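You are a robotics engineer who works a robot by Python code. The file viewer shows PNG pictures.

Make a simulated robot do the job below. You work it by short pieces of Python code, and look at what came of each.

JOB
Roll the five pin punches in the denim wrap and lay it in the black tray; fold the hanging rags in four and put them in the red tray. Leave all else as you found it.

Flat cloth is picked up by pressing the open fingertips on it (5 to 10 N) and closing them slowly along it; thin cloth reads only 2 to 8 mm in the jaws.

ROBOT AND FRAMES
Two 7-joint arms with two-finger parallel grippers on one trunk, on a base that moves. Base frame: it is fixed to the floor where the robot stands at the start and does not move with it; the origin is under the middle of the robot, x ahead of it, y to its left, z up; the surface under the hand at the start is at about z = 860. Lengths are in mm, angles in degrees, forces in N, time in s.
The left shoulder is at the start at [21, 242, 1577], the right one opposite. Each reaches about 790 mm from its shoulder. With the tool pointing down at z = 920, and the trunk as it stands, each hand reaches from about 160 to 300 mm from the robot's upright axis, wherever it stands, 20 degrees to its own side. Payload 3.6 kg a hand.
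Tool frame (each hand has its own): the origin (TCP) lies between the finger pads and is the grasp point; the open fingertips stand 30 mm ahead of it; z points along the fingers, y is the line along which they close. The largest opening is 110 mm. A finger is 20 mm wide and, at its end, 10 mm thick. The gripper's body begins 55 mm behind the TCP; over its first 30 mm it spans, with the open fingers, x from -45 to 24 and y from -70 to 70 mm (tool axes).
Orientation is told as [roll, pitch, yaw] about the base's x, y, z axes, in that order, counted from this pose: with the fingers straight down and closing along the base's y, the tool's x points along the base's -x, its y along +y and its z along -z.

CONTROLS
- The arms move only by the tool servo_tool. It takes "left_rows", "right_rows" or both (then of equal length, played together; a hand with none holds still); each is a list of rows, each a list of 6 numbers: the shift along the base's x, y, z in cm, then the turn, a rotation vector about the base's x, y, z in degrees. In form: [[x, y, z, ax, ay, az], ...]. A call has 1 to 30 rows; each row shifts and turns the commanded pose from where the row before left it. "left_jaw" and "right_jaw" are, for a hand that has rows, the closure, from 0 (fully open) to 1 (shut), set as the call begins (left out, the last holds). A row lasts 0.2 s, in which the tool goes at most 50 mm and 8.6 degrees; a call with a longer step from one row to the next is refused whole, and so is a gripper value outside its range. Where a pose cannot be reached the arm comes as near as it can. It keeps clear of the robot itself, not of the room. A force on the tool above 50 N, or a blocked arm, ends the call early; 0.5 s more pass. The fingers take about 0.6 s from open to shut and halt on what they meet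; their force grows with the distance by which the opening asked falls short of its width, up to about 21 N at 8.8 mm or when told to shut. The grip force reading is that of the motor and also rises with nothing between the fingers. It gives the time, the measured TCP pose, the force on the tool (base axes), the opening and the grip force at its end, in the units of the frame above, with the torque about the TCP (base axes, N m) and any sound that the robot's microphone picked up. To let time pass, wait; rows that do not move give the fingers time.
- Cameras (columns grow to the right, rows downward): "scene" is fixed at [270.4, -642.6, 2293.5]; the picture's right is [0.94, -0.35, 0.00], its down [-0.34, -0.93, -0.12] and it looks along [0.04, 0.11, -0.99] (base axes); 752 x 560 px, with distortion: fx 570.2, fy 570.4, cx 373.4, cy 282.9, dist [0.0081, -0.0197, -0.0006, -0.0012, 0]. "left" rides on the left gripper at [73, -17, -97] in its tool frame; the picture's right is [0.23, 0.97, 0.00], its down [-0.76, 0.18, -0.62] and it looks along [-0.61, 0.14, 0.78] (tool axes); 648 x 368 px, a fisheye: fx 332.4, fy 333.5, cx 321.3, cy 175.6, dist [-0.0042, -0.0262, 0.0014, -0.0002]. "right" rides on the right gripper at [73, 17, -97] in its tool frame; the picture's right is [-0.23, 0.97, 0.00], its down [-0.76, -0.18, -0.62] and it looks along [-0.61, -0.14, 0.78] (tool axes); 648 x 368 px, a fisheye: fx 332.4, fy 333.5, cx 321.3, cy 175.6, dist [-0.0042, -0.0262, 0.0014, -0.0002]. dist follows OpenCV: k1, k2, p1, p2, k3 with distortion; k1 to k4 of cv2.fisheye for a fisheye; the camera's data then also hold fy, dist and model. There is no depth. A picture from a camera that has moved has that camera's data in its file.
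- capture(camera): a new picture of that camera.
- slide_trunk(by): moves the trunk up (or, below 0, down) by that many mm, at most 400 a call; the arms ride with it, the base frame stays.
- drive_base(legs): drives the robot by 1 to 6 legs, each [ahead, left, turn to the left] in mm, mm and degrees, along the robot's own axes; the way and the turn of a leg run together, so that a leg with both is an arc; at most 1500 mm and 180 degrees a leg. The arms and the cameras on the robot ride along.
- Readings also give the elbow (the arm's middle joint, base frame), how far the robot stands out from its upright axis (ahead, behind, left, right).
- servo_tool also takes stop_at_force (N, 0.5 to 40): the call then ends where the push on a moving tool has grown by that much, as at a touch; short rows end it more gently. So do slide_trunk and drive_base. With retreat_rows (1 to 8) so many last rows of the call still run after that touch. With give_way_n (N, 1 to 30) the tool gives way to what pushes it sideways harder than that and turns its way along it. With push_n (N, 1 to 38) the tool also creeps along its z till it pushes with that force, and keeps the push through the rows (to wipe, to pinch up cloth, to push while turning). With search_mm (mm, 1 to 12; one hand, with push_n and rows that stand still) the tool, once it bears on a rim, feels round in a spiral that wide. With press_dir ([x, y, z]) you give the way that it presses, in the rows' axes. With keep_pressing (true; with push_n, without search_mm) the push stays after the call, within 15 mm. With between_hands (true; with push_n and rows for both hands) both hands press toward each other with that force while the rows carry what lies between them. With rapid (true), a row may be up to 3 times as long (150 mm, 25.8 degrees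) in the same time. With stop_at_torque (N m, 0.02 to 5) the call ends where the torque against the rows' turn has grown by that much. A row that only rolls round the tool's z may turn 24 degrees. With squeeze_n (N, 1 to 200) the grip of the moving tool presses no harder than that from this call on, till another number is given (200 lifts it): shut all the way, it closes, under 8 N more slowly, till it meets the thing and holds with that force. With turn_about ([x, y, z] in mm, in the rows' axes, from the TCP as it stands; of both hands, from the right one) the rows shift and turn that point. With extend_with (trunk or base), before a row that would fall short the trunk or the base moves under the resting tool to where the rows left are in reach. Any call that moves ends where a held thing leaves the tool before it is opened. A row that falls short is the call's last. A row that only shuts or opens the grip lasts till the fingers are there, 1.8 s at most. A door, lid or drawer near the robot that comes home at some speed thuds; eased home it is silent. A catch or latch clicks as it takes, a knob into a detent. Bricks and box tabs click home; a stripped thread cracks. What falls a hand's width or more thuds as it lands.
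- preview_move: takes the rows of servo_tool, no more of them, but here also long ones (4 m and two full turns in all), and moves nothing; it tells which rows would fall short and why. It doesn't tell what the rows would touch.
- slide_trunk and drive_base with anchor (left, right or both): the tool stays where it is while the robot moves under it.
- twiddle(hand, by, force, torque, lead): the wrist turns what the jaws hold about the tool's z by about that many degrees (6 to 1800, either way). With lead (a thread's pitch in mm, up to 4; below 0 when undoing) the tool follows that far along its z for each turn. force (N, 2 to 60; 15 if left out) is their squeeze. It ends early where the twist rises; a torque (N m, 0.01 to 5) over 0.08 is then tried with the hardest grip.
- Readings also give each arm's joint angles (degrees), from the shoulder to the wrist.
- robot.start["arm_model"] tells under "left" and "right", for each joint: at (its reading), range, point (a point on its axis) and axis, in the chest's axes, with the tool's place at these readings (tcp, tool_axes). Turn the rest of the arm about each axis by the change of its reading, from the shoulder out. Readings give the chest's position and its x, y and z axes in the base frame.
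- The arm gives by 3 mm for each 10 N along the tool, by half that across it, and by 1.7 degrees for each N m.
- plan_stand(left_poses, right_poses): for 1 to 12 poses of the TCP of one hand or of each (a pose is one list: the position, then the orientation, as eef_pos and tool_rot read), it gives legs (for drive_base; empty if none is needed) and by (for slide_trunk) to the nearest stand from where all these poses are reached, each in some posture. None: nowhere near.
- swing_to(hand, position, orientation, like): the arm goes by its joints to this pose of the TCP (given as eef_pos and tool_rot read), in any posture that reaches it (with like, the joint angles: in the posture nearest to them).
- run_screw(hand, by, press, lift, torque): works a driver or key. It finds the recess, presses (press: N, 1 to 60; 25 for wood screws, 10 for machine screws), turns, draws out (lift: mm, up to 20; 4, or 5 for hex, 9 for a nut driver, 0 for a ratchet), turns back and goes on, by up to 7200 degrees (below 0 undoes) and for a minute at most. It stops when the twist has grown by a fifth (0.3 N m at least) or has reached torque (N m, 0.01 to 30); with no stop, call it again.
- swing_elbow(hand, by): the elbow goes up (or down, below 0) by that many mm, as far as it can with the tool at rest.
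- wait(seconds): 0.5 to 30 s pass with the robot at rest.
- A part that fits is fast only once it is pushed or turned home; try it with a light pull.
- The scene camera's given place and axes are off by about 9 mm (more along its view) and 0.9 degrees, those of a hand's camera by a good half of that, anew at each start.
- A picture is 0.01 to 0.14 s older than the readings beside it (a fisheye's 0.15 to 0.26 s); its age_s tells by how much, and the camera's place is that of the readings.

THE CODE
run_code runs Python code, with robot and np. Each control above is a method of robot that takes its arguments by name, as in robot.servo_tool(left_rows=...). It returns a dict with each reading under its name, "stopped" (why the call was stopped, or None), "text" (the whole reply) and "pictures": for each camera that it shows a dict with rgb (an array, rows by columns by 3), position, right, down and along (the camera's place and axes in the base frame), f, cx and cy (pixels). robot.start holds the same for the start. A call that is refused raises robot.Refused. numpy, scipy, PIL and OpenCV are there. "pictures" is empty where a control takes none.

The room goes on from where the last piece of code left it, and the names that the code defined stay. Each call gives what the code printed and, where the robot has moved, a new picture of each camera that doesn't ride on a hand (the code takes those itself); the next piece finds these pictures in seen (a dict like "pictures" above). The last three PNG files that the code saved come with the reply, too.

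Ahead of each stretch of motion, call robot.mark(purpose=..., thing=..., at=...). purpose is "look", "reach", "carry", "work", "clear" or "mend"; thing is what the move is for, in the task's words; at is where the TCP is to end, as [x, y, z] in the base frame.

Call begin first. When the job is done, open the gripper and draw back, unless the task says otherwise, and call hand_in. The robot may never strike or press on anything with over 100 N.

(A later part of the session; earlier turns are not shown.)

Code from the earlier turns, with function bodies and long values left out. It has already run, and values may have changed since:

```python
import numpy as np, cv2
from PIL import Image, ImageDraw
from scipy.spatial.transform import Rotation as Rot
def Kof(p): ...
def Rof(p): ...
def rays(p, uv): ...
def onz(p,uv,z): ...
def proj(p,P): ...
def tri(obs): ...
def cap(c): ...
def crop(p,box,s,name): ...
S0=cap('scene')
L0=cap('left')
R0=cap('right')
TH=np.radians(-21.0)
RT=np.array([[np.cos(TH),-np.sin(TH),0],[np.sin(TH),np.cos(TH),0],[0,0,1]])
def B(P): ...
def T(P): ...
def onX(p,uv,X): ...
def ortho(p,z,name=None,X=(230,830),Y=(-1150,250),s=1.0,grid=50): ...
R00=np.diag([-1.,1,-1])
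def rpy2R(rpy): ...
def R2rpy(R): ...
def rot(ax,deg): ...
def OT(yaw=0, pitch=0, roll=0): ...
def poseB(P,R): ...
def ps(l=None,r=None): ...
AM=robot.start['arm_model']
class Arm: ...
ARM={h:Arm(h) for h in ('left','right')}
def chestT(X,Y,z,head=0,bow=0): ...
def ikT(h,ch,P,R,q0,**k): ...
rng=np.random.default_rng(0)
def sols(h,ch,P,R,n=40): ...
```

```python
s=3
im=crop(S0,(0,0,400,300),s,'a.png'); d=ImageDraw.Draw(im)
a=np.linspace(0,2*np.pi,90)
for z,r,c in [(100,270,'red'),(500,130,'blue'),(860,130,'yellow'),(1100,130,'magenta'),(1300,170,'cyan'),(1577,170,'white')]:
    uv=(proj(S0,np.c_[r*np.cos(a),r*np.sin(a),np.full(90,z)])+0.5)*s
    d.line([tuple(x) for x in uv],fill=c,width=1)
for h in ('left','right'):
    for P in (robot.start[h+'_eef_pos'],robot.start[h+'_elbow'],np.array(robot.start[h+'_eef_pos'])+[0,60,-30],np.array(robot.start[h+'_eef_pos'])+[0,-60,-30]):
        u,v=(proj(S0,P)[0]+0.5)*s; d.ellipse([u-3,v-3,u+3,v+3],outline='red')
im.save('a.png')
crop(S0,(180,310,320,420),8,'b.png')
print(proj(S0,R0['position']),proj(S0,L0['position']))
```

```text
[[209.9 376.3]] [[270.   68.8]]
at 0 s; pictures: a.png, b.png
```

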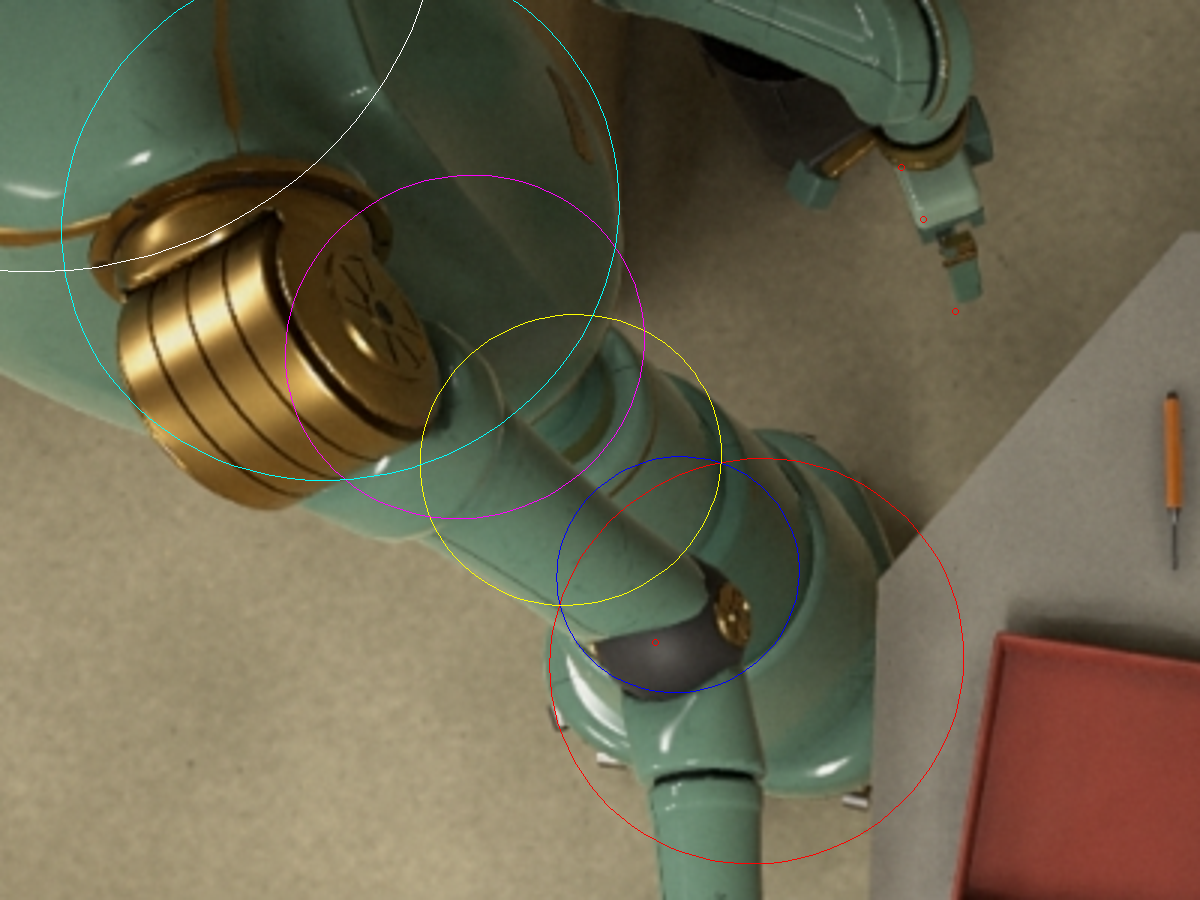

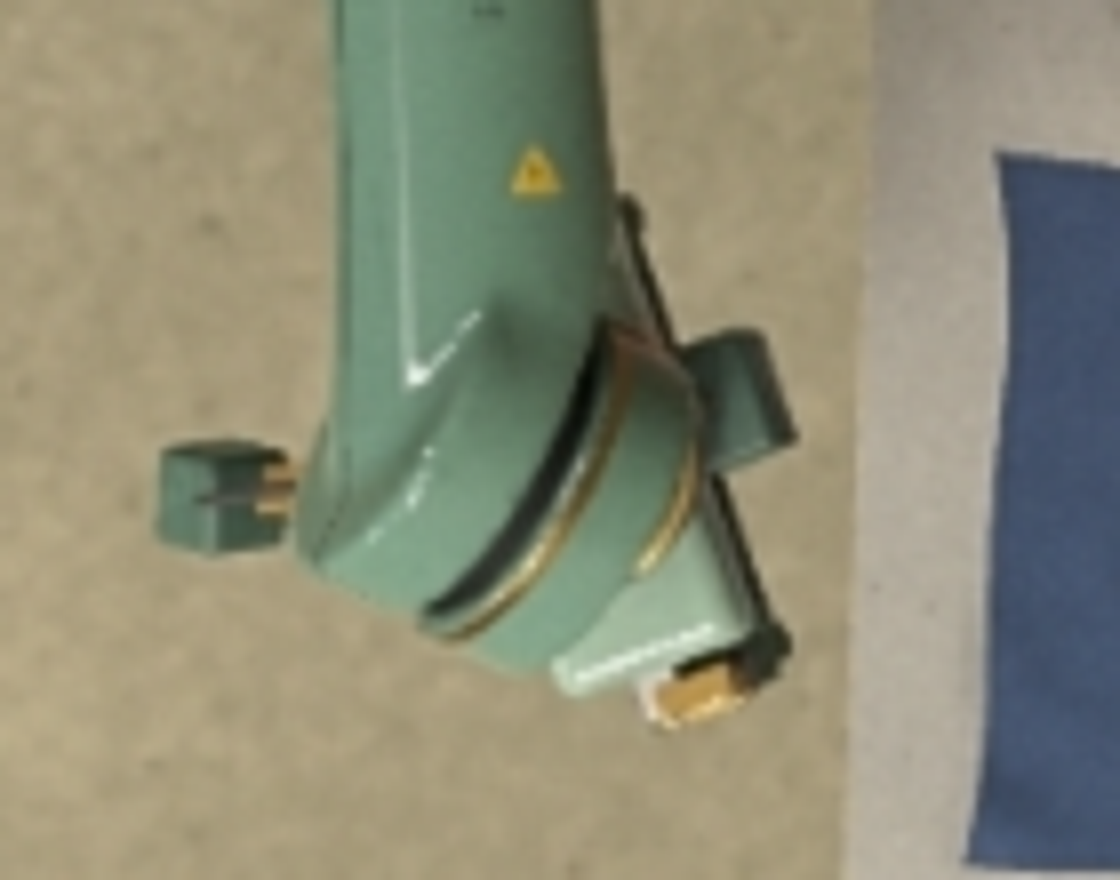

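```python
def track(h,ch,path,q0,verbose=True,n=12):
    q=np.array(q0,float); prev=None; out=[]
    for P,R in path:
        if prev is None: steps=[(P,R)]
        else:
            rv=Rot.from_matrix(R@prev[1].T).as_rotvec()
            steps=[(np.array(prev[0])+(np.array(P)-prev[0])*t, Rot.from_rotvec(rv*t).as_matrix()@prev[1]) for t in np.linspace(0,1,n+1)[1:]]
        worst=0
        for p_,R_ in steps:
            q,ep,er,Pj=ikT(h,ch,p_,R_,q); worst=max(worst,ep+er)
        if verbose: print(np.array(P),'q',np.round(q).astype(int),'elbow',np.round(Pj[3]).astype(int),'err',round(worst,1))
        prev=(np.array(P,float),R); out.append(q)
    return out
for stand in [(120,-400,-15),(120,-380,-10),(120,-430,-20)]:
    ch=chestT(stand[0],stand[1],1277,stand[2]); print('stand',stand)
    for h,P,yaws in [('left',[700,15,892],(-83,97)),('left',[520,-550,892],(-90,90)),('right',[500,-760,892],(-90,90)),('right',[500,-550,892],(-90,90))]:
        for y in yaws:
            S=sols(h,ch,P,OT(y),16)
            print(h,P,y,len(S),[ (np.round(q).astype(int).tolist()) for q,e in S[:3]])
```

```text
stand (120, -400, -15)
left [700, 15, 892] -83 15 [[38, 27, 20, 51, 147, 119, 40], [39, 47, -24, 51, -161, 104, 66], [37, 32, 11, 51, 158, 117, 46]]
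left [700, 15, 892] 97 9 [[54, 56, -65, 51, -127, 87, -101], [48, 54, -52, 51, 98, -92, 131], [36, 38, -2, 51, 68, -113, 128]]
left [520, -550, 892] -90 14 [[32, -19, -32, 67, 50, -130, 9], [30, -21, -27, 67, 130, 130, 91], [55, -1, -75, 67, 86, -109, 24]]
left [520, -550, 892] 90 5 [[62, 0, -87, 67, -147, 99, -37], [30, -21, -28, 67, 130, 130, -89], [32, -17, -33, 67, 52, -130, -170]]
right [500, -760, 892] -90 14 [[29, -17, 23, 85, 23, -135, 104], [29, 19, -21, 85, 77, -134, 144], [26, -5, 8, 85, 116, 142, -168]]
right [500, -760, 892] 90 14 [[29, 19, -21, 85, 77, -134, -36], [26, -3, 5, 85, 51, -143, -54], [70, 41, -96, 85, -128, 83, 98]]
right [500, -550, 892] -90 15 [[27, -2, -36, 87, 71, -142, 169], [26, -2, -35, 87, 70, -142, 168], [57, 17, -81, 87, -155, 105, -70]]
right [500, -550, 892] 90 12 [[25, -4, -33, 87, 135, 143, 54], [98, 0, -142, 87, 119, -45, -18], [24, -5, -31, 87, 65, -144, -15]]
stand (120, -380, -10)
left [700, 15, 892] -83 9 [[48, 39, -33, 45, -162, 102, 67], [47, 16, 29, 45, 27, -114, -67], [48, 39, -34, 45, -161, 102, 67]]
left [700, 15, 892] 97 10 [[44, 26, 3, 45, 54, -113, 124], [78, 46, -114, 45, -92, 72, -96], [58, 6, 64, 45, -15, -103, 94]]
left [520, -550, 892] -90 10 [[41, -21, -44, 53, 156, 119, 108], [58, -12, -79, 53, 87, -102, 16], [41, -21, -44, 53, 56, -119, 8]]
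left [520, -550, 892] 90 11 [[60, -12, -81, 53, -154, 101, -46], [59, -12, -80, 53, 87, -102, -164], [57, -12, -77, 53, -160, 103, -49]]
right [500, -760, 892] -90 14 [[26, -8, 21, 89, 39, -142, 113], [55, 50, -75, 89, 95, -92, 146], [42, 46, -55, 89, -154, 105, -99]]
right [500, -760, 892] 90 13 [[38, 43, -47, 89, 90, -110, -33], [98, 39, -143, 89, -93, 50, 110], [37, 43, -46, 89, -162, 111, 76]]
right [500, -550, 892] -90 11 [[17, -14, -12, 94, 109, 148, -149], [50, 25, -73, 94, -161, 110, -73], [16, -15, -10, 94, 47, -148, 149]]
right [500, -550, 892] 90 13 [[17, -12, -13, 94, 111, 149, 32], [51, 25, -74, 94, 90, -110, -1], [16, -21, -5, 94, 37, -144, -40]]
stand (120, -430, -20)
left [700, 15, 892] -83 14 [[28, 45, 4, 53, 73, -112, -55], [49, 66, -66, 53, -118, 82, 78], [34, 31, 32, 53, 143, 120, 33]]
left [700, 15, 892] 97 10 [[43, 64, -55, 53, -125, 86, -104], [32, 34, 27, 53, 150, 119, -143], [33, 59, -31, 53, -143, 95, -110]]
left [520, -550, 892] -90 10 [[54, 11, -76, 81, 90, -109, 31], [56, 12, -79, 81, -157, 106, 143], [55, 12, -78, 81, 90, -108, 31]]
left [520, -550, 892] 90 8 [[40, 5, -54, 81, 80, -127, -151], [26, -11, -28, 81, 57, -140, -165], [22, -19, -18, 81, 116, 139, -102]]
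right [500, -760, 892] -90 10 [[28, -17, 10, 81, 30, -135, 113], [29, -21, 15, 81, 23, -133, 108], [57, 31, -75, 81, -148, 100, -92]]
right [500, -760, 892] 90 13 [[49, 28, -61, 81, -162, 110, 79], [28, -11, 3, 81, 115, 138, 16], [28, -5, -5, 81, 52, -140, -50]]
right [500, -550, 892] -90 9 [[31, -7, -43, 80, 68, -136, 168], [57, 6, -82, 80, -156, 106, -72], [24, -16, -30, 80, 52, -139, 157]]
right [500, -550, 892] 90 10 [[24, -16, -31, 80, 127, 139, 51], [55, 6, -80, 80, -159, 108, 106], [23, -18, -28, 80, 49, -139, -26]]
at 0 s; pictures: none, as the robot has not moved
```

```python
ST=dict(robot.start)
def upd(r):
    for k,v in r.items():
        if k not in('pictures',): ST[k]=v
    return r
def pose(h): return T(ST[h+'_eef_pos']), RT.T@rpy2R(ST[h+'_tool_rot'])
def base():
    x,y,hd=ST['robot x, y, heading']; p=T([x,y,0]); return p[0],p[1],hd+21.0
def chest():
    return T(ST['chest position']), RT.T@np.array(ST['chest axes']).T
def rep(r=None,hs=('left','right')):
    if r is not None and r.get('stopped'): print('STOPPED:',r['stopped'])
    for h in hs:
        P,R=pose(h)
        print(f"{h}: P{P} z{np.round(R[:,2],2).tolist()} y{np.round(R[:,1],2).tolist()} w={ST[h+'_gripper_width']} gf={ST[h+'_finger_force']} F{T(ST[h+'_force'])} q{np.round(ST[h+'_joint angles']).astype(int).tolist()} el{np.round(T(ST[h+'_elbow'])).astype(int).tolist()}")
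    print('t',ST['t'],'base',np.round(base(),1),'chest',chest()[0])
def mark(purpose,thing,P): robot.mark(purpose=purpose,thing=thing,at=[float(round(x,1)) for x in B(P)])
def leg_to(X,Y,head):
    x,y,hd=base(); th=np.radians(head-hd); d=rot([0,0,1],-hd)@np.array([X-x,Y-y,0])
    if abs(th)>1e-3: d=Rot.from_rotvec([0,0,-th/2]).apply(d)*(th/2)/np.sin(th/2)
    return [float(d[0]),float(d[1]),float(head-hd)]
PICS={}
def snap(tag,cams=('scene','left','right')):
    for c in cams:
        p=cap(c); p['st']=dict(ST); PICS[tag,c]=p
def show(tag,c,name,s=2,box=None,flip=False):
    p=PICS[tag,c]; im=Image.fromarray(p['rgb'])
    if box: im=im.crop(box)
    im=im.resize((int(im.width*s),int(im.height*s)),Image.BICUBIC)
    if flip: im=im.rotate(180)
    im.save(name)
for c,p in (('scene',S0),('left',L0),('right',R0)): p['st']=dict(ST); PICS[0,c]=p
leg=leg_to(10,-400,-14); print(leg)
mark('reach','pin punches',[450,-510,1104])
r=upd(robot.drive_base(legs=[leg])); print(r['text']); rep(r)
snap(1); show(1,'left','a.png'); show(1,'right','b.png'); show(1,'scene','c.png')
```

```text
[-16.507698805106784, -404.8305289712132, -35.1]
t: 4.8
left_eef_pos: [122.3, -602.0, 1104.2]
left_tool_rot: [0.1, 0.5, -36.0]
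left_force: [0.3, -0.1, -0.2]
left_torque: [0.02, 0.05, 0.0]
left_gripper_width: 109.9
left_finger_force: 0.0
left_joint angles: [22.3, -5.2, -50.1, 76.7, 53.4, -117.2, 89.5]
left_elbow: [98.1, -314.1, 1297.8]
right_eef_pos: [-466.8, -878.2, 1077.6]
right_tool_rot: [0.3, 0.0, -35.9]
right_force: [-0.1, 0.1, 0.2]
right_torque: [-0.03, -0.01, 0.0]
right_gripper_width: 109.9
right_finger_force: 0.1
right_joint angles: [14.7, 8.3, 102.8, 88.5, 125.9, 114.5, 38.0]
right_elbow: [-251.0, -686.0, 1280.1]
trunk travel left (down, up): [-689.0, 74.0]
robot x, y, heading: [-138.9, -377.4, -35.7]
stands out: [400.0, 300.0, 300.0, 670.0]
chest position: [-139.6, -379.2, 1576.1]
chest axes: [[0.809, -0.5878, -0.0015], [0.5878, 0.809, 0.0008], [0.0007, -0.0016, 1.0]]
left: P[ 329.9 -518.2 1104.2] z[-0.01, 0.0, -1.0] y[0.26, 0.97, 0.0] w=109.9 gf=0.0 F[ 0.3  0.  -0.2] q[22, -5, -50, 77, 53, -117, 90] el[204, -258, 1298]
right: P[-121.1 -987.2 1077.6] z[0.0, 0.01, -1.0] y[0.26, 0.97, 0.01] w=109.9 gf=0.1 F[-0.1  0.1  0.2] q[15, 8, 103, 88, 126, 114, 38] el[12, -730, 1280]
t 4.8 base [   5.6 -402.1  -14.7] chest [   5.6 -404.  1576.1]
at 5 s; pictures: scene, a.png, b.png, c.png
```

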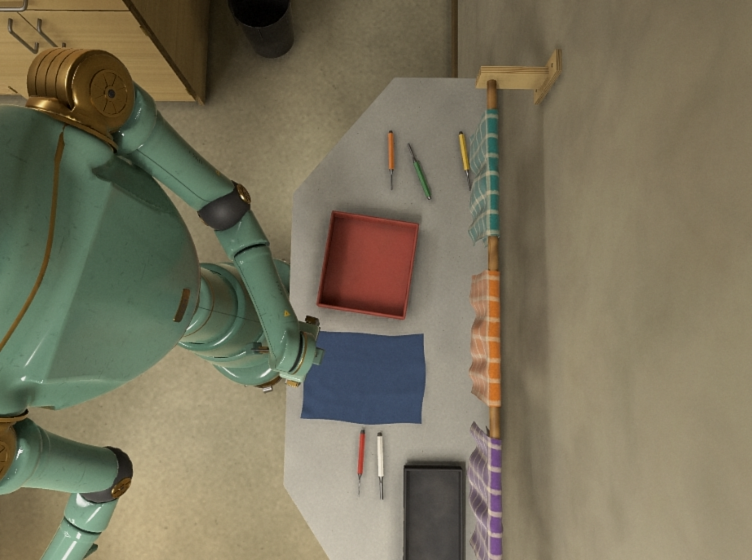

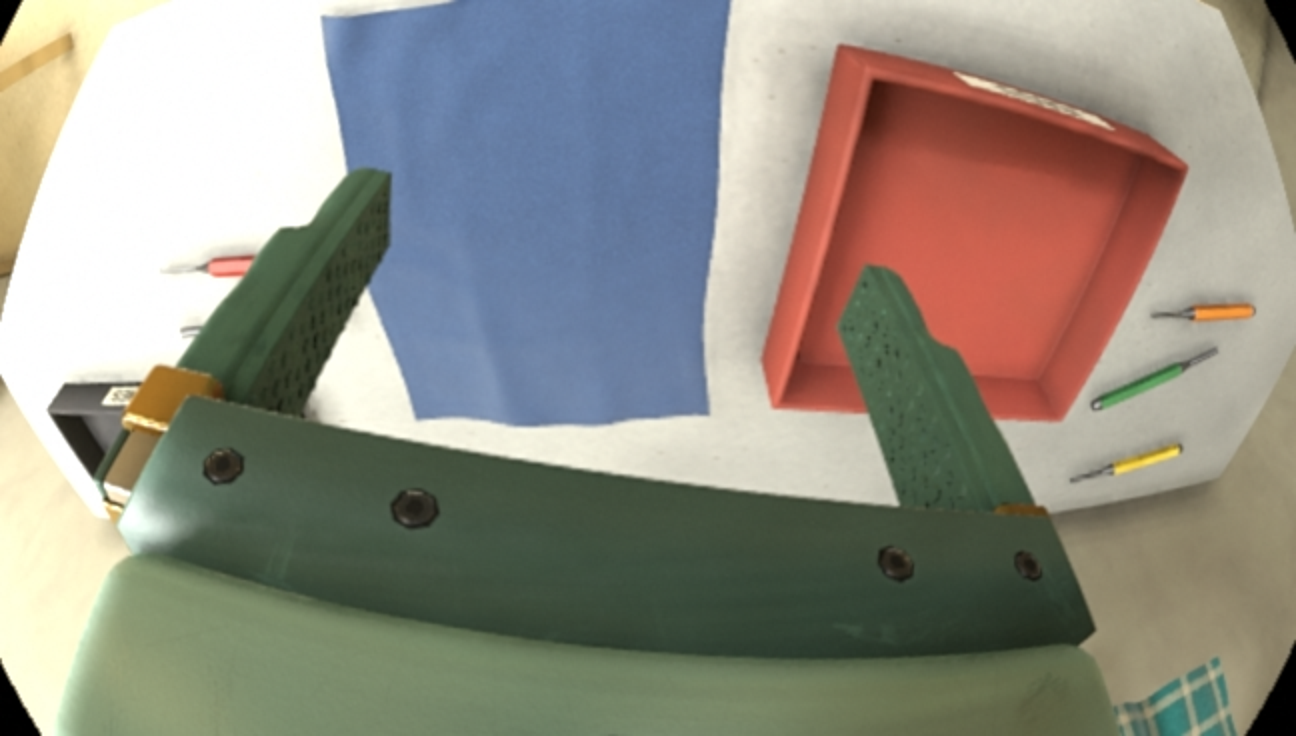

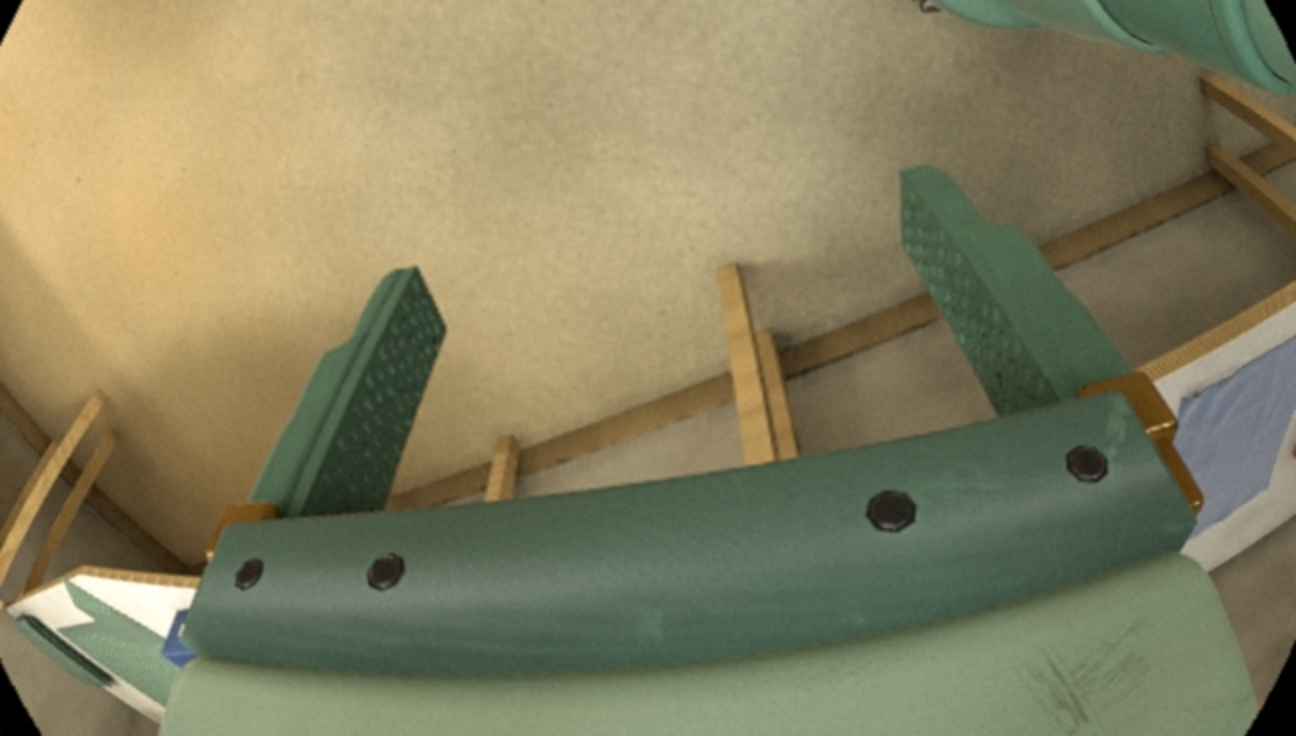

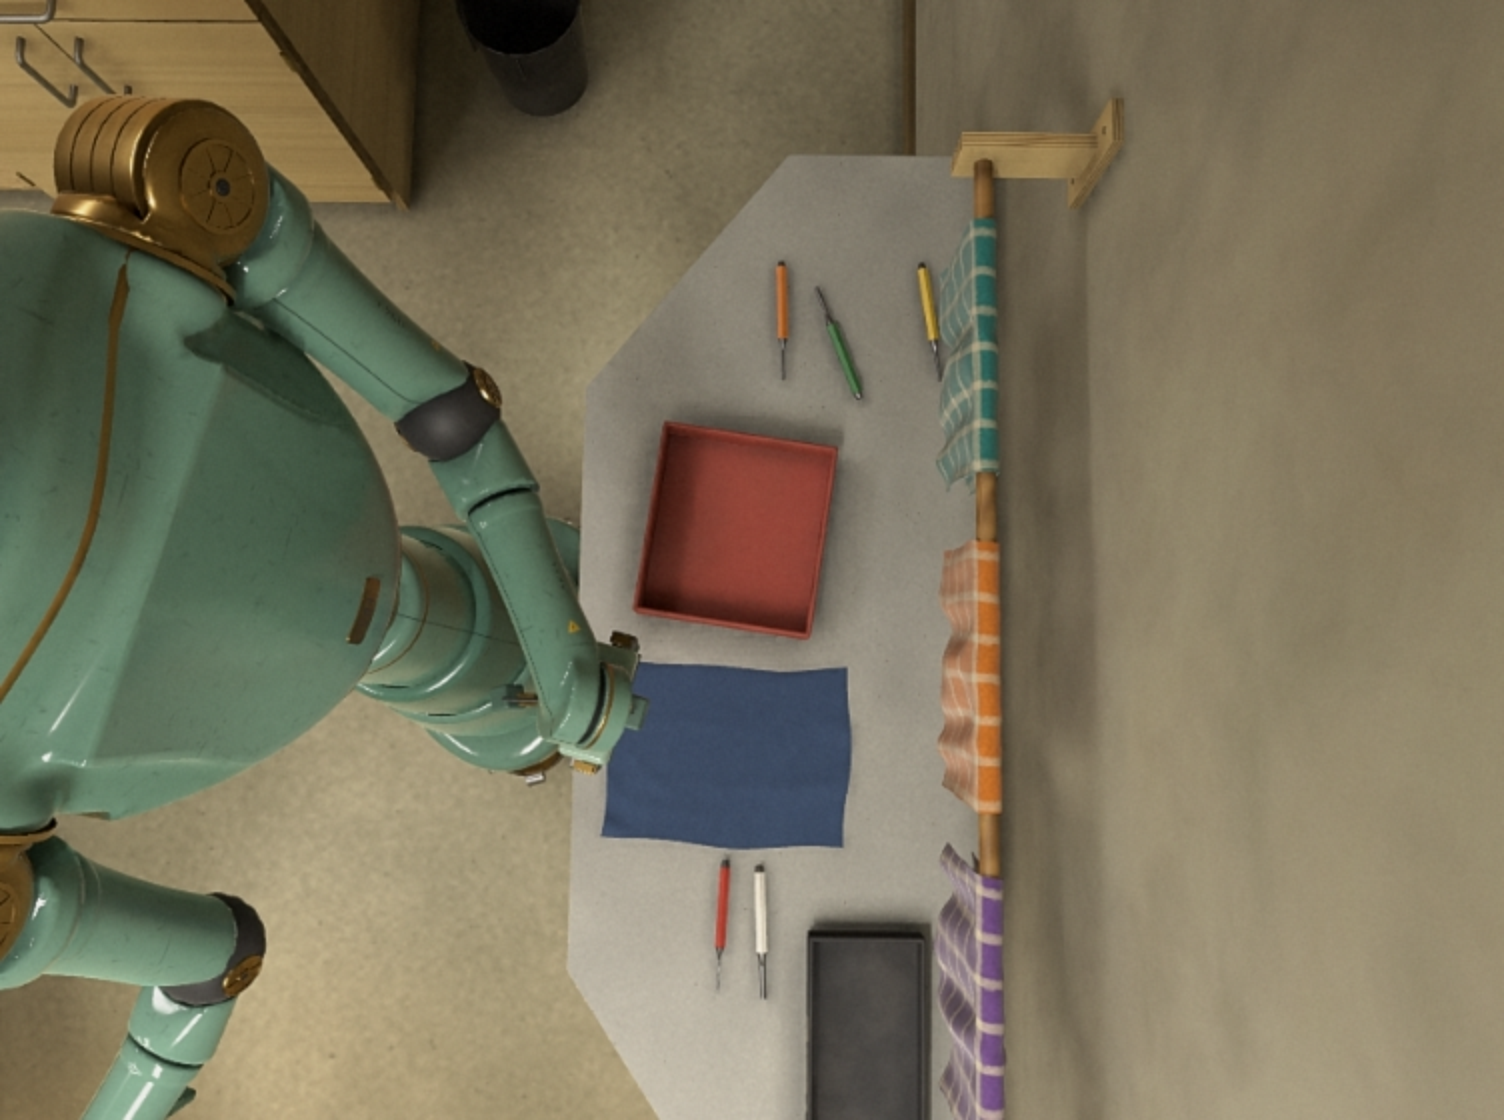

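```python
from scipy.optimize import least_squares
# features: name -> list of (tag,cam,uv), optional fixed z
FE={
 'dNL':([(0,'scene',(305,329.3)),(0,'right',(395.5,96.3))],862),
 'dNR':([(0,'scene',(301,417.5)),(0,'right',(190.3,69.3)),(1,'left',(161,8))],862),
 'dFL':([(0,'scene',(423.3,333.5)),(1,'left',(354.3,207))],862),
 'dFR':([(0,'scene',(421.2,423)),(1,'left',(207.3,209)),(0,'right',(202.7,250))],862),
 'otip':([(0,'scene',(391.2,189.3)),(0,'left',(99.3,76.3)),(1,'left',(575.7,157.3))],866),
 'obut':([(0,'scene',(390.3,130.3)),(0,'left',(203,125)),(1,'left',(627,155.3))],866),
 'gbut':([(0,'scene',(429,199.3)),(0,'left',(75.5,127.3)),(1,'left',(546,202.5))],866),
 'gtip':([(0,'scene',(408,143)),(1,'left',(608,175))],866),
 'ybut':([(0,'scene',(460.3,131)),(0,'left',(164,210)),(1,'left',(590.7,224.3))],866),
 'tFL':([(0,'scene',(393.5,77.3)),(0,'left',(302,181))],860),
 'tNR':([(0,'scene',(283.7,484.5)),(0,'right',(74,38.3))],860),
 'tNL':([(0,'scene',(293,192.5)),(1,'left',(609,4))],860),
 'wtip':([(0,'scene',(381.3,498.7)),(0,'right',(91.3,193.3)),(1,'left',(90.3,166))],866),
 'rNR':([(0,'scene',(316.5,305)),(1,'left',(431,33))],None),
 'rNL':([(0,'scene',(332,210.5)),(1,'left',(593,83))],None),
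 'rFL':([(0,'scene',(419,223.3)),(1,'left',(530.5,210)),(0,'left',(27,103.5))],None),
 'rFR':([(0,'scene',(404.5,319)),(1,'left',(386.5,203.5))],None),
 'bNR':([(0,'right',(15,210)),(1,'left',(25,205.5))],None),
 'teal':([(0,'left',(34.5,307.5)),(1,'left',(609.5,329))],None),
}
CAL={c:np.zeros(6) for c in('scene','left','right')}
def cal(p,c,x=None,dp=None):
    x=CAL[c] if x is None else x
    R=Rof(p); R2=Rot.from_rotvec(np.radians(x[3:])).as_matrix()@R
    q=dict(p); q['position']=np.array(p['position'])+x[:3]@R+(0 if dp is None else dp); q['right'],q['down'],q['along']=R2; return q
def pic(tag,c): return cal(PICS[tag,c],c)
def BA(FE,verbose=True,zt0=860,zs=3):
    names=list(FE); views=sorted({(str(t),c) for n in names for t,c,_ in FE[n][0] if c!='scene'})
    X0=[tri([(PICS[t,c],uv) for t,c,uv in FE[n][0]])[0] for n in names]
    x0=np.r_[np.zeros(19+3*len(views)),np.ravel(X0)]
    def f(x):
        C=dict(scene=x[0:6],left=x[6:12],right=x[12:18]); dz=x[18]; D=x[19:19+3*len(views)].reshape(-1,3); X=x[19+3*len(views):].reshape(-1,3)
        res=[x[0:3]/[6,6,9],x[3:6]/0.6,x[6:9]/3,x[9:12]/0.35,x[12:15]/3,x[15:18]/0.35,[(dz+860-zt0)/zs],D.ravel()/2.0]
        cc={}
        for n,P in zip(names,X):
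            for t,c,uv in FE[n][0]:
                if (t,c) not in cc: cc[t,c]=cal(PICS[t,c],c,C[c],None if c=='scene' else D[views.index((str(t),c))])
                res.append((proj(cc[t,c],P)[0]-uv)/0.7)
            if FE[n][1] is not None: res.append([(P[2]-FE[n][1]-dz)/1.0])
        return np.concatenate(res)
    s=least_squares(f,x0,loss='soft_l1',f_scale=1.5); x=s.x
    CAL.update(scene=x[0:6],left=x[6:12],right=x[12:18]); X=x[19+3*len(views):].reshape(-1,3)
    D=x[19:19+3*len(views)].reshape(-1,3)
    if verbose:
        print({k:np.round(v,2).tolist() for k,v in CAL.items()},'dz',round(x[18],1)); print(views,D.tolist() and np.round(D,1).tolist())
        for n,P in zip(names,X): print(n,T(P),[np.round(proj(cal(PICS[t,c],c,None,None if c=='scene' else D[views.index((str(t),c))]),P)[0]-uv,1).tolist() for t,c,uv in FE[n][0]])
    return {n:T(P) for n,P in zip(names,X)}
PT=BA(FE)
print('wall/table far edge',T(onz(pic(1,'left'),[(528,256),(570,248),(609,239)],860)))
ortho(pic(0,'scene'),866,'a.png',s=1.2)
```

```text
{'scene': [-1.52, 2.09, 6.28, 0.34, 0.52, -0.06], 'left': [5.42, 3.04, -1.68, 0.52, -0.02, -0.5], 'right': [-2.22, -0.56, -0.83, -0.19, 0.2, 0.27]} dz -2.8
[('0', 'left'), ('0', 'right'), ('1', 'left')] [[-0.6, 0.1, 0.7], [-0.6, -0.8, 0.1], [1.7, 0.8, 0.6]]
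dNL [ 297.  -463.7  859.3] [[0.1, -0.3], [-0.1, -0.1]]
dNR [ 292.8 -681.2  859.2] [[0.0, 0.2], [0.1, 0.0], [0.0, -0.0]]
dFL [ 591.8 -471.4  859. ] [[-0.2, -0.1], [-0.0, 0.2]]
dFR [ 587.6 -691.   859.2] [[-0.1, 0.4], [0.0, 0.1], [0.3, -0.0]]
otip [ 509.9 -105.5  863.2] [[0.3, 0.1], [0.1, -0.3], [0.2, 0.2]]
obut [504.   50.5 863.3] [[-0.5, 0.1], [-0.1, 0.7], [-0.4, -0.9]]
gbut [ 607.2 -129.4  863.1] [[0.6, -0.4], [0.1, -1.4], [0.2, 0.8]]
gtip [551.4  17.  863. ] [[0.1, 0.2], [0.3, 0.1]]
ybut [684.6  48.8 862.9] [[-0.6, 0.7], [-0.0, 1.6], [-0.1, -0.4]]
tFL [514.1 200.1 857.4] [[0.6, -1.1], [-0.2, -0.6]]
tNR [ 254.5 -840.   856.9] [[-0.1, -0.4], [-0.3, 0.1]]
tNL [ 255.5 -115.3  856.9] [[-0.6, 0.3], [0.2, 0.3]]
wtip [ 492.7 -869.6  863.4] [[0.3, 0.1], [-0.1, -0.1], [0.2, -0.2]]
rNR [ 329.8 -407.3  906.3] [[0.2, 0.2], [0.1, -0.1]]
rNL [ 363.2 -172.8  905.9] [[0.4, 0.2], [0.2, -0.2]]
rFL [ 576.7 -202.4  904.4] [[-0.3, 0.2], [-0.0, 0.3], [0.2, -0.0]]
rFR [ 542.8 -436.2  905.6] [[-0.1, -0.8], [-0.4, 0.1]]
bNR [  560.1 -1100.7   883.4] [[-0.0, 0.0], [0.0, -0.0]]
teal [ 671.1  -60.5 1104.4] [[-0.2, 0.3], [-0.2, -0.5]]
wall/table far edge [[759.6 -99.6 860. ]
 [759.8  28.6 860. ]
 [760.5 184.1 860. ]]
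at 5 s; pictures: a.png
```

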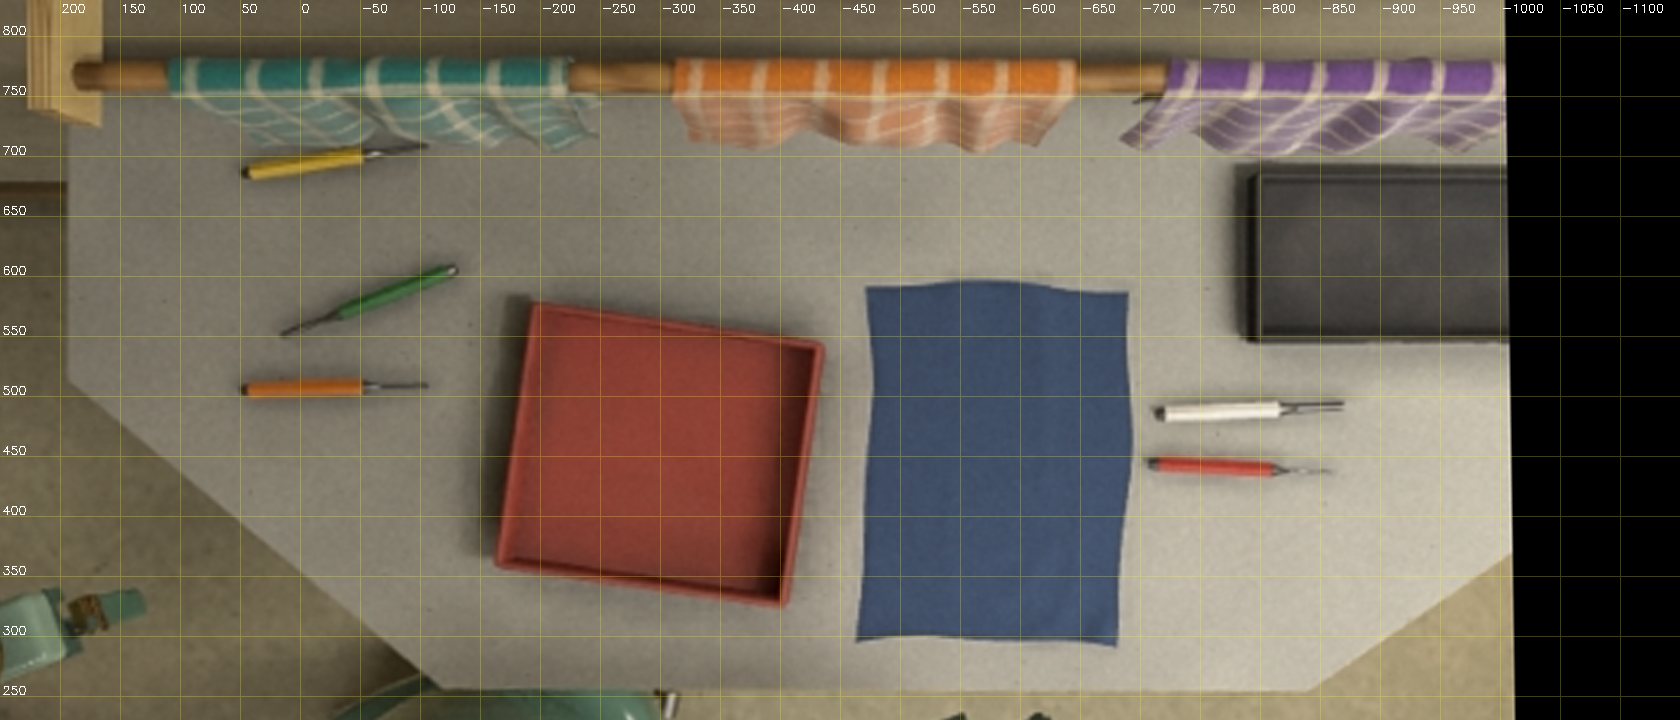

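```python
mark('reach','pin punches',[420,-510,1030])
r=upd(robot.drive_base(legs=[leg_to(98,-398,-14.7)])); rep(r)
snap(2)
if not r['stopped']:
    r=upd(robot.slide_trunk(by=-75)); rep(r)
    r=upd(robot.slide_trunk(by=-225,anchor='both')); rep(r); print(r['text'])
snap(3); show(3,'left','a.png'); show(3,'right','b.png')
```

```text
left: P[ 421.3 -514.8 1104.6] z[-0.01, 0.0, -1.0] y[0.26, 0.97, -0.0] w=109.9 gf=0.0 F[-0.2 -0.4 -0.1] q[22, -5, -50, 77, 53, -117, 90] el[296, -255, 1298]
right: P[ -30.  -983.5 1077.6] z[0.0, 0.0, -1.0] y[0.26, 0.97, 0.01] w=109.9 gf=0.1 F[-0.5  0.4 -0.2] q[15, 8, 103, 88, 126, 114, 38] el[105, -728, 1280]
t 6.4 base [  99.8 -397.5  -15.1] chest [  96.7 -400.2 1576.2]
left: P[ 422.4 -514.6 1029.6] z[-0.01, 0.0, -1.0] y[0.26, 0.97, -0.0] w=109.9 gf=0.1 F[-0.3 -0.1 -0.1] q[22, -5, -50, 77, 54, -117, 90] el[297, -254, 1223]
right: P[ -29.1 -983.2 1003.6] z[0.0, 0.0, -1.0] y[0.26, 0.97, 0.0] w=109.9 gf=0.1 F[0.  0.4 0. ] q[28, 13, 116, 89, 116, 106, 28] el[156, -765, 1233]
t 7.9 base [ 100.  -397.6  -15.1] chest [  99.5 -400.6 1501.7]
left: P[ 422.8 -514.9 1028.9] z[-0.01, 0.0, -1.0] y[0.26, 0.97, -0.0] w=109.9 gf=0.1 F[ 0.1  0.1 -0.5] q[21, -7, -45, 86, 60, -134, 98] el[289, -264, 1169]
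right: P[ -28.6 -983.9 1003.5] z[0.0, 0.0, -1.0] y[0.26, 0.97, 0.0] w=109.9 gf=0.1 F[-0.2  0.   0. ] q[31, 14, 113, 98, 107, 118, 19] el[169, -773, 1189]
t 9.2 base [  99.9 -397.6  -15.1] chest [ 102.3 -401.3 1450.3]
t: 9.2
left_eef_pos: [210.2, -632.2, 1028.9]
left_tool_rot: [-0.1, 0.5, -36.0]
left_force: [0.1, 0.1, -0.5]
left_torque: [-0.02, 0.02, 0.0]
left_gripper_width: 109.9
left_finger_force: 0.1
left_joint angles: [20.9, -7.4, -45.3, 86.4, 59.9, -134.4, 97.7]
left_elbow: [175.2, -349.9, 1169.2]
left hand out of reach, approached as far as the arm can: row 1
right_eef_pos: [-379.3, -908.3, 1003.5]
right_tool_rot: [0.1, 0.0, -35.9]
right_force: [-0.2, 0.1, 0.0]
right_torque: [-0.02, -0.02, 0.0]
right_gripper_width: 109.9
right_finger_force: 0.1
right_joint angles: [31.2, 13.7, 113.4, 98.0, 106.7, 118.2, 18.7]
right_elbow: [-119.2, -782.1, 1188.9]
trunk travel left (down, up): [-564.0, 199.0]
robot x, y, heading: [-49.2, -407.0, -36.1]
stands out: [400.0, 320.0, 300.0, 670.0]
chest position: [-48.3, -411.3, 1450.3]
chest axes: [[0.809, -0.5877, -0.0126], [0.5877, 0.8091, 0.0002], [0.0101, -0.0076, 0.9999]]
at 9 s; pictures: scene, a.png, b.png
```

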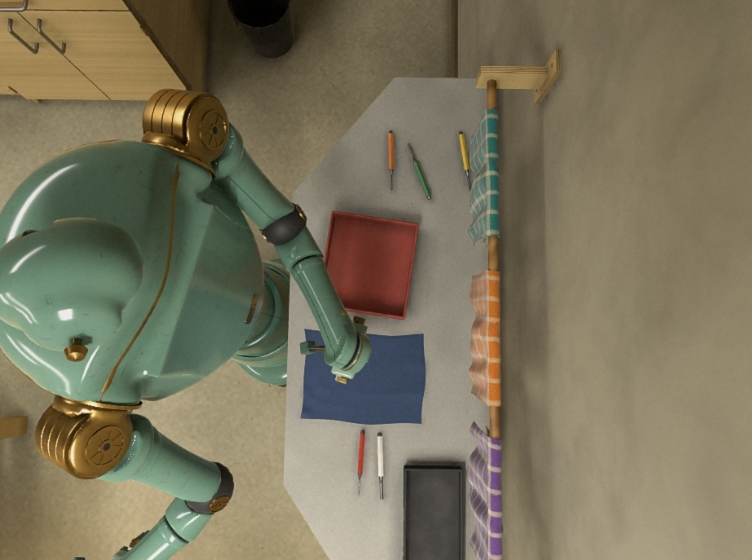

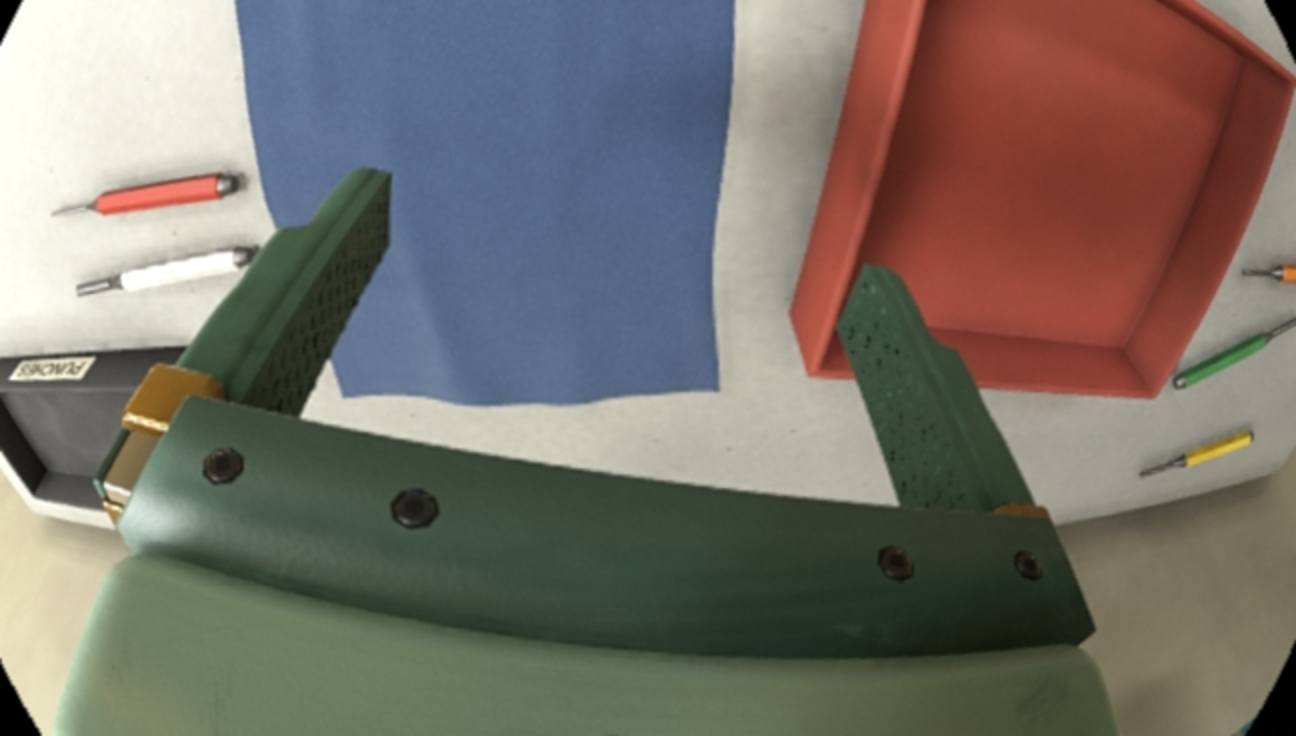

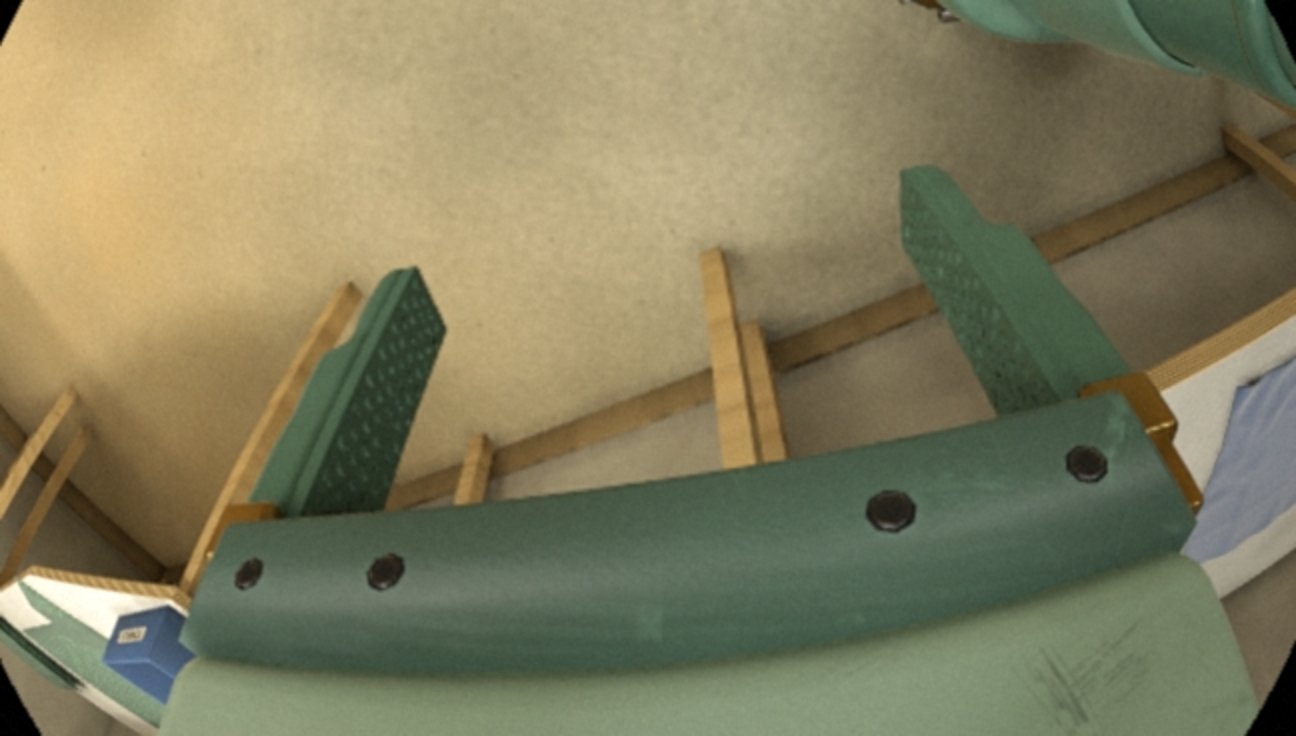

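```python
from scipy.spatial.transform import Slerp
def dense(P0,R0,wps,blend=60):
    # polyline with rounded corners; returns positions, rotations (densely sampled)
    Ps=[np.array(P0,float)]+[np.array(w[0],float) for w in wps]; Rs=[R0]
    for w in wps: Rs.append(Rs[-1] if len(w)<2 or w[1] is None else w[1])
    L=[max(np.linalg.norm(Ps[i+1]-Ps[i]),np.degrees(np.linalg.norm(Rot.from_matrix(Rs[i+1]@Rs[i].T).as_rotvec()))*2,1e-3) for i in range(len(Ps)-1)]
    s=np.r_[0,np.cumsum(L)]; sl=Slerp(s,Rot.from_matrix(np.array(Rs))); PA=np.array(Ps)
    def at(u): u=float(np.clip(u,0,s[-1])); return np.array([np.interp(u,s,PA[:,k]) for k in range(3)]), sl(u)
    bl=[0]+[min(blend if len(wps[i-1])<3 else wps[i-1][2],L[i-1]/2,L[i]/2) for i in range(1,len(Ps)-1)]+[0]
    oP=[];oR=[]
    for u in np.linspace(0,s[-1],400):
        P,R=at(u)
        for i in range(1,len(Ps)-1):
            if bl[i]>0 and abs(u-s[i])<bl[i]:
                t=(u-s[i]+bl[i])/(2*bl[i]); a,Ra=at(s[i]-bl[i]); c,Rc=at(s[i]+bl[i]); b,Rb=at(s[i])
                P=(1-t)**2*a+2*t*(1-t)*b+t*t*c
                R=Rot.from_rotvec((1-t)**2*(Ra*Rb.inv()).as_rotvec()+t*t*(Rc*Rb.inv()).as_rotvec())*Rb
        oP.append(P); oR.append(R.as_quat())
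    return np.array(oP),Rot.from_quat(np.array(oR))
def timed(D,v,w):
    P,R=D; dt=np.maximum(np.linalg.norm(np.diff(P,axis=0),axis=1)/v,np.degrees((R[1:]*R[:-1].inv()).magnitude())/w)+1e-9
    return np.r_[0,np.cumsum(dt)]
def ease(n,ramp=1.5):
    t=(np.arange(n*20)+0.5)/20; vel=np.minimum(1,np.minimum(t,n-t)/ramp+0.15); c=np.r_[0,np.cumsum(vel)]; return (c/c[-1])[::20]
def sample(D,tt,n):
    P,R=D; u=ease(n)*tt[-1]; u=np.clip(u,0,tt[-1])
    return np.array([np.interp(u,tt,P[:,k]) for k in range(3)]).T, Slerp(tt,R)(u)
def torows(P,R):
    dP=B(np.diff(P,axis=0))/10; dR=B(np.degrees((R[1:]*R[:-1].inv()).as_rotvec()))
    return np.round(np.c_[dP,dR],4).tolist()
def plan(left=None,right=None,v=200,w=39,blend=60,n=None,start=None):
    Ds={}
    for h,wps in (('left',left),('right',right)):
        if wps is not None:
            P0,R0=pose(h) if not start or h not in start else start[h]; D=dense(P0,R0,wps,blend); Ds[h]=(D,timed(D,v,w))
    if n is None: n=int(np.ceil(max(t[-1] for D,t in Ds.values())/0.2+1.2))
    return {h:torows(*sample(D,t,n)) for h,(D,t) in Ds.items()}
def preview(rows):
    o=robot.preview_move(**{h+'_rows':r for h,r in rows.items()}); return o['text']
def jaw(wd): return float(np.clip(1-wd/110,0,1))
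def run(rows,lw=None,rw=None,quiet=False,**kw):
    n=len(next(iter(rows.values()))); k=int(np.ceil(n/30)); r=None
    for i in range(k):
        a,b=round(i*n/k),round((i+1)*n/k); args={h+'_rows':x[a:b] for h,x in rows.items()}
        if lw is not None: args['left_jaw']=jaw(lw)
        if rw is not None: args['right_jaw']=jaw(rw)
        r=upd(robot.servo_tool(**args,**kw))
        extra=[l for l in r['text'].split('\n') if not any(l.startswith(s) for s in ('t:','left_','right_','trunk travel','robot x','stands out','chest '))]
        if extra: print('NOTE',extra)
        if r['stopped']: break
    if not quiet: rep(r,tuple(rows))
    return r
def go(left=None,right=None,lw=None,rw=None,v=200,w=39,blend=60,n=None,check=True,quiet=False,**kw):
    rows=plan(left,right,v,w,blend,n)
    if check and len(next(iter(rows.values())))<=30:
        t=preview(rows)
        if 'short' in t and 'no row' not in t.lower(): raise RuntimeError('PREVIEW: '+t)
    return run(rows,lw,rw,quiet,**kw)
def still(hs,n=3): return {h:[[0]*6]*n for h in hs}
rows=plan(left=[([490,-40,1030],OT(-88))],right=[([230,-900,1020],OT(50)),([430,-775,1020],OT(88))])
print(len(rows['left']),preview(rows))
ch=chest()
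track('left',ch,[pose('left'),([490,-40,1030],OT(-88))],ST['left_joint angles'])
track('right',ch,[pose('right'),([230,-900,1020],OT(50)),([430,-775,1020],OT(88))],ST['right_joint angles']);
```

```text
16 every row is in reach
[ 422.8 -514.9 1028.9] q [  21   -7  -45   86   60 -134   98] elbow [ 289 -264 1170] err 0.0
[ 490  -40 1030] q [-15  58  -4 107  84 -97 -27] elbow [ 237   86 1282] err 0.0
[ -28.6 -983.9 1003.5] q [ 31  14 113  98 107 118  19] elbow [ 169 -773 1189] err 0.0
[ 230 -900 1020] q [ 43 -20  88 110 101 111  -9] elbow [ 276 -615 1226] err 0.0
[ 430 -775 1020] q [ 23 -21  31  91 107 124   4] elbow [ 216 -581 1186] err 0.2
at 9 s; pictures: scene
```

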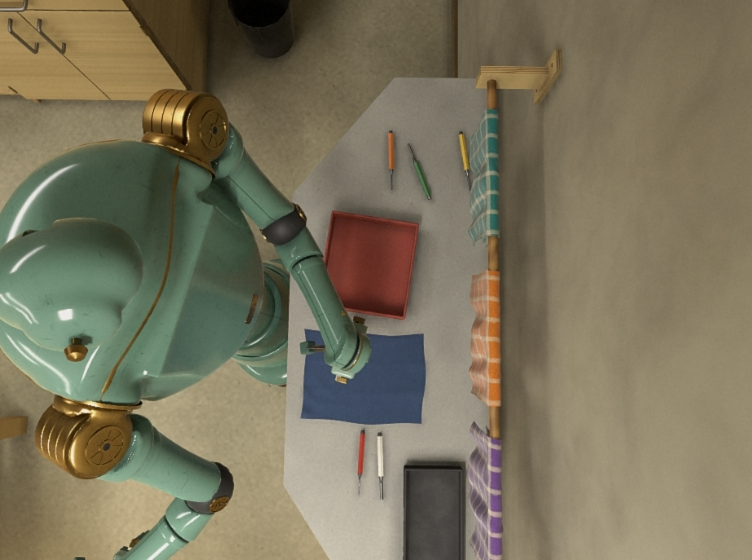

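```python
mark('reach','pin punches',[506,-5,950])
r=go(left=[([506,-5,1085],OT(-88))],right=[([230,-900,1050],OT(50),120),([441,-762,1085],OT(88))],lw=40,rw=40)
snap(4)
r=upd(robot.slide_trunk(by=-135)); rep(r)
snap(5); show(4,'right','a.png'); show(5,'left','b.png'); show(5,'right','c.png')
```

```text
NOTE ["left joints allow a turn about the tool's z of: [140.0, -200.0]", "right joints allow a turn about the tool's z of: [140.0, -220.0]"]
left: P[ 506.1   -4.  1085.9] z[-0.0, 0.0, -1.0] y[1.0, 0.04, -0.0] w=39.6 gf=0.1 F[-0.1 -0.1  0. ] q[-12, 47, 16, 107, 94, -125, -27] el[226, 59, 1243]
right: P[ 441.1 -761.1 1085. ] z[-0.0, 0.0, -1.0] y[-1.0, 0.04, 0.0] w=40.3 gf=0.1 F[-0.1  0.1  0. ] q[22, 15, -12, 98, 135, 155, 26] el[169, -749, 1178]
t 14.1 base [  99.9 -397.6  -15.1] chest [ 102.2 -400.8 1449.9]
left: P[506.2  -4.3 951.2] z[0.0, 0.0, -1.0] y[1.0, 0.03, 0.0] w=39.6 gf=0.1 F[-0.1 -0.3 -0.2] q[-32, 78, 10, 110, 95, -83, -30] el[270, 122, 1250]
right: P[ 441.5 -761.7  949.9] z[-0.0, 0.0, -1.0] y[-1.0, 0.04, 0.0] w=40.3 gf=0.0 F[-0.1  0.4 -0.2] q[21, 11, -6, 102, 120, 164, 12] el[176, -729, 1030]
t 16.3 base [  99.9 -397.6  -15.1] chest [ 117.5 -404.6 1314.9]
at 16 s; pictures: scene, a.png, b.png, c.png
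```

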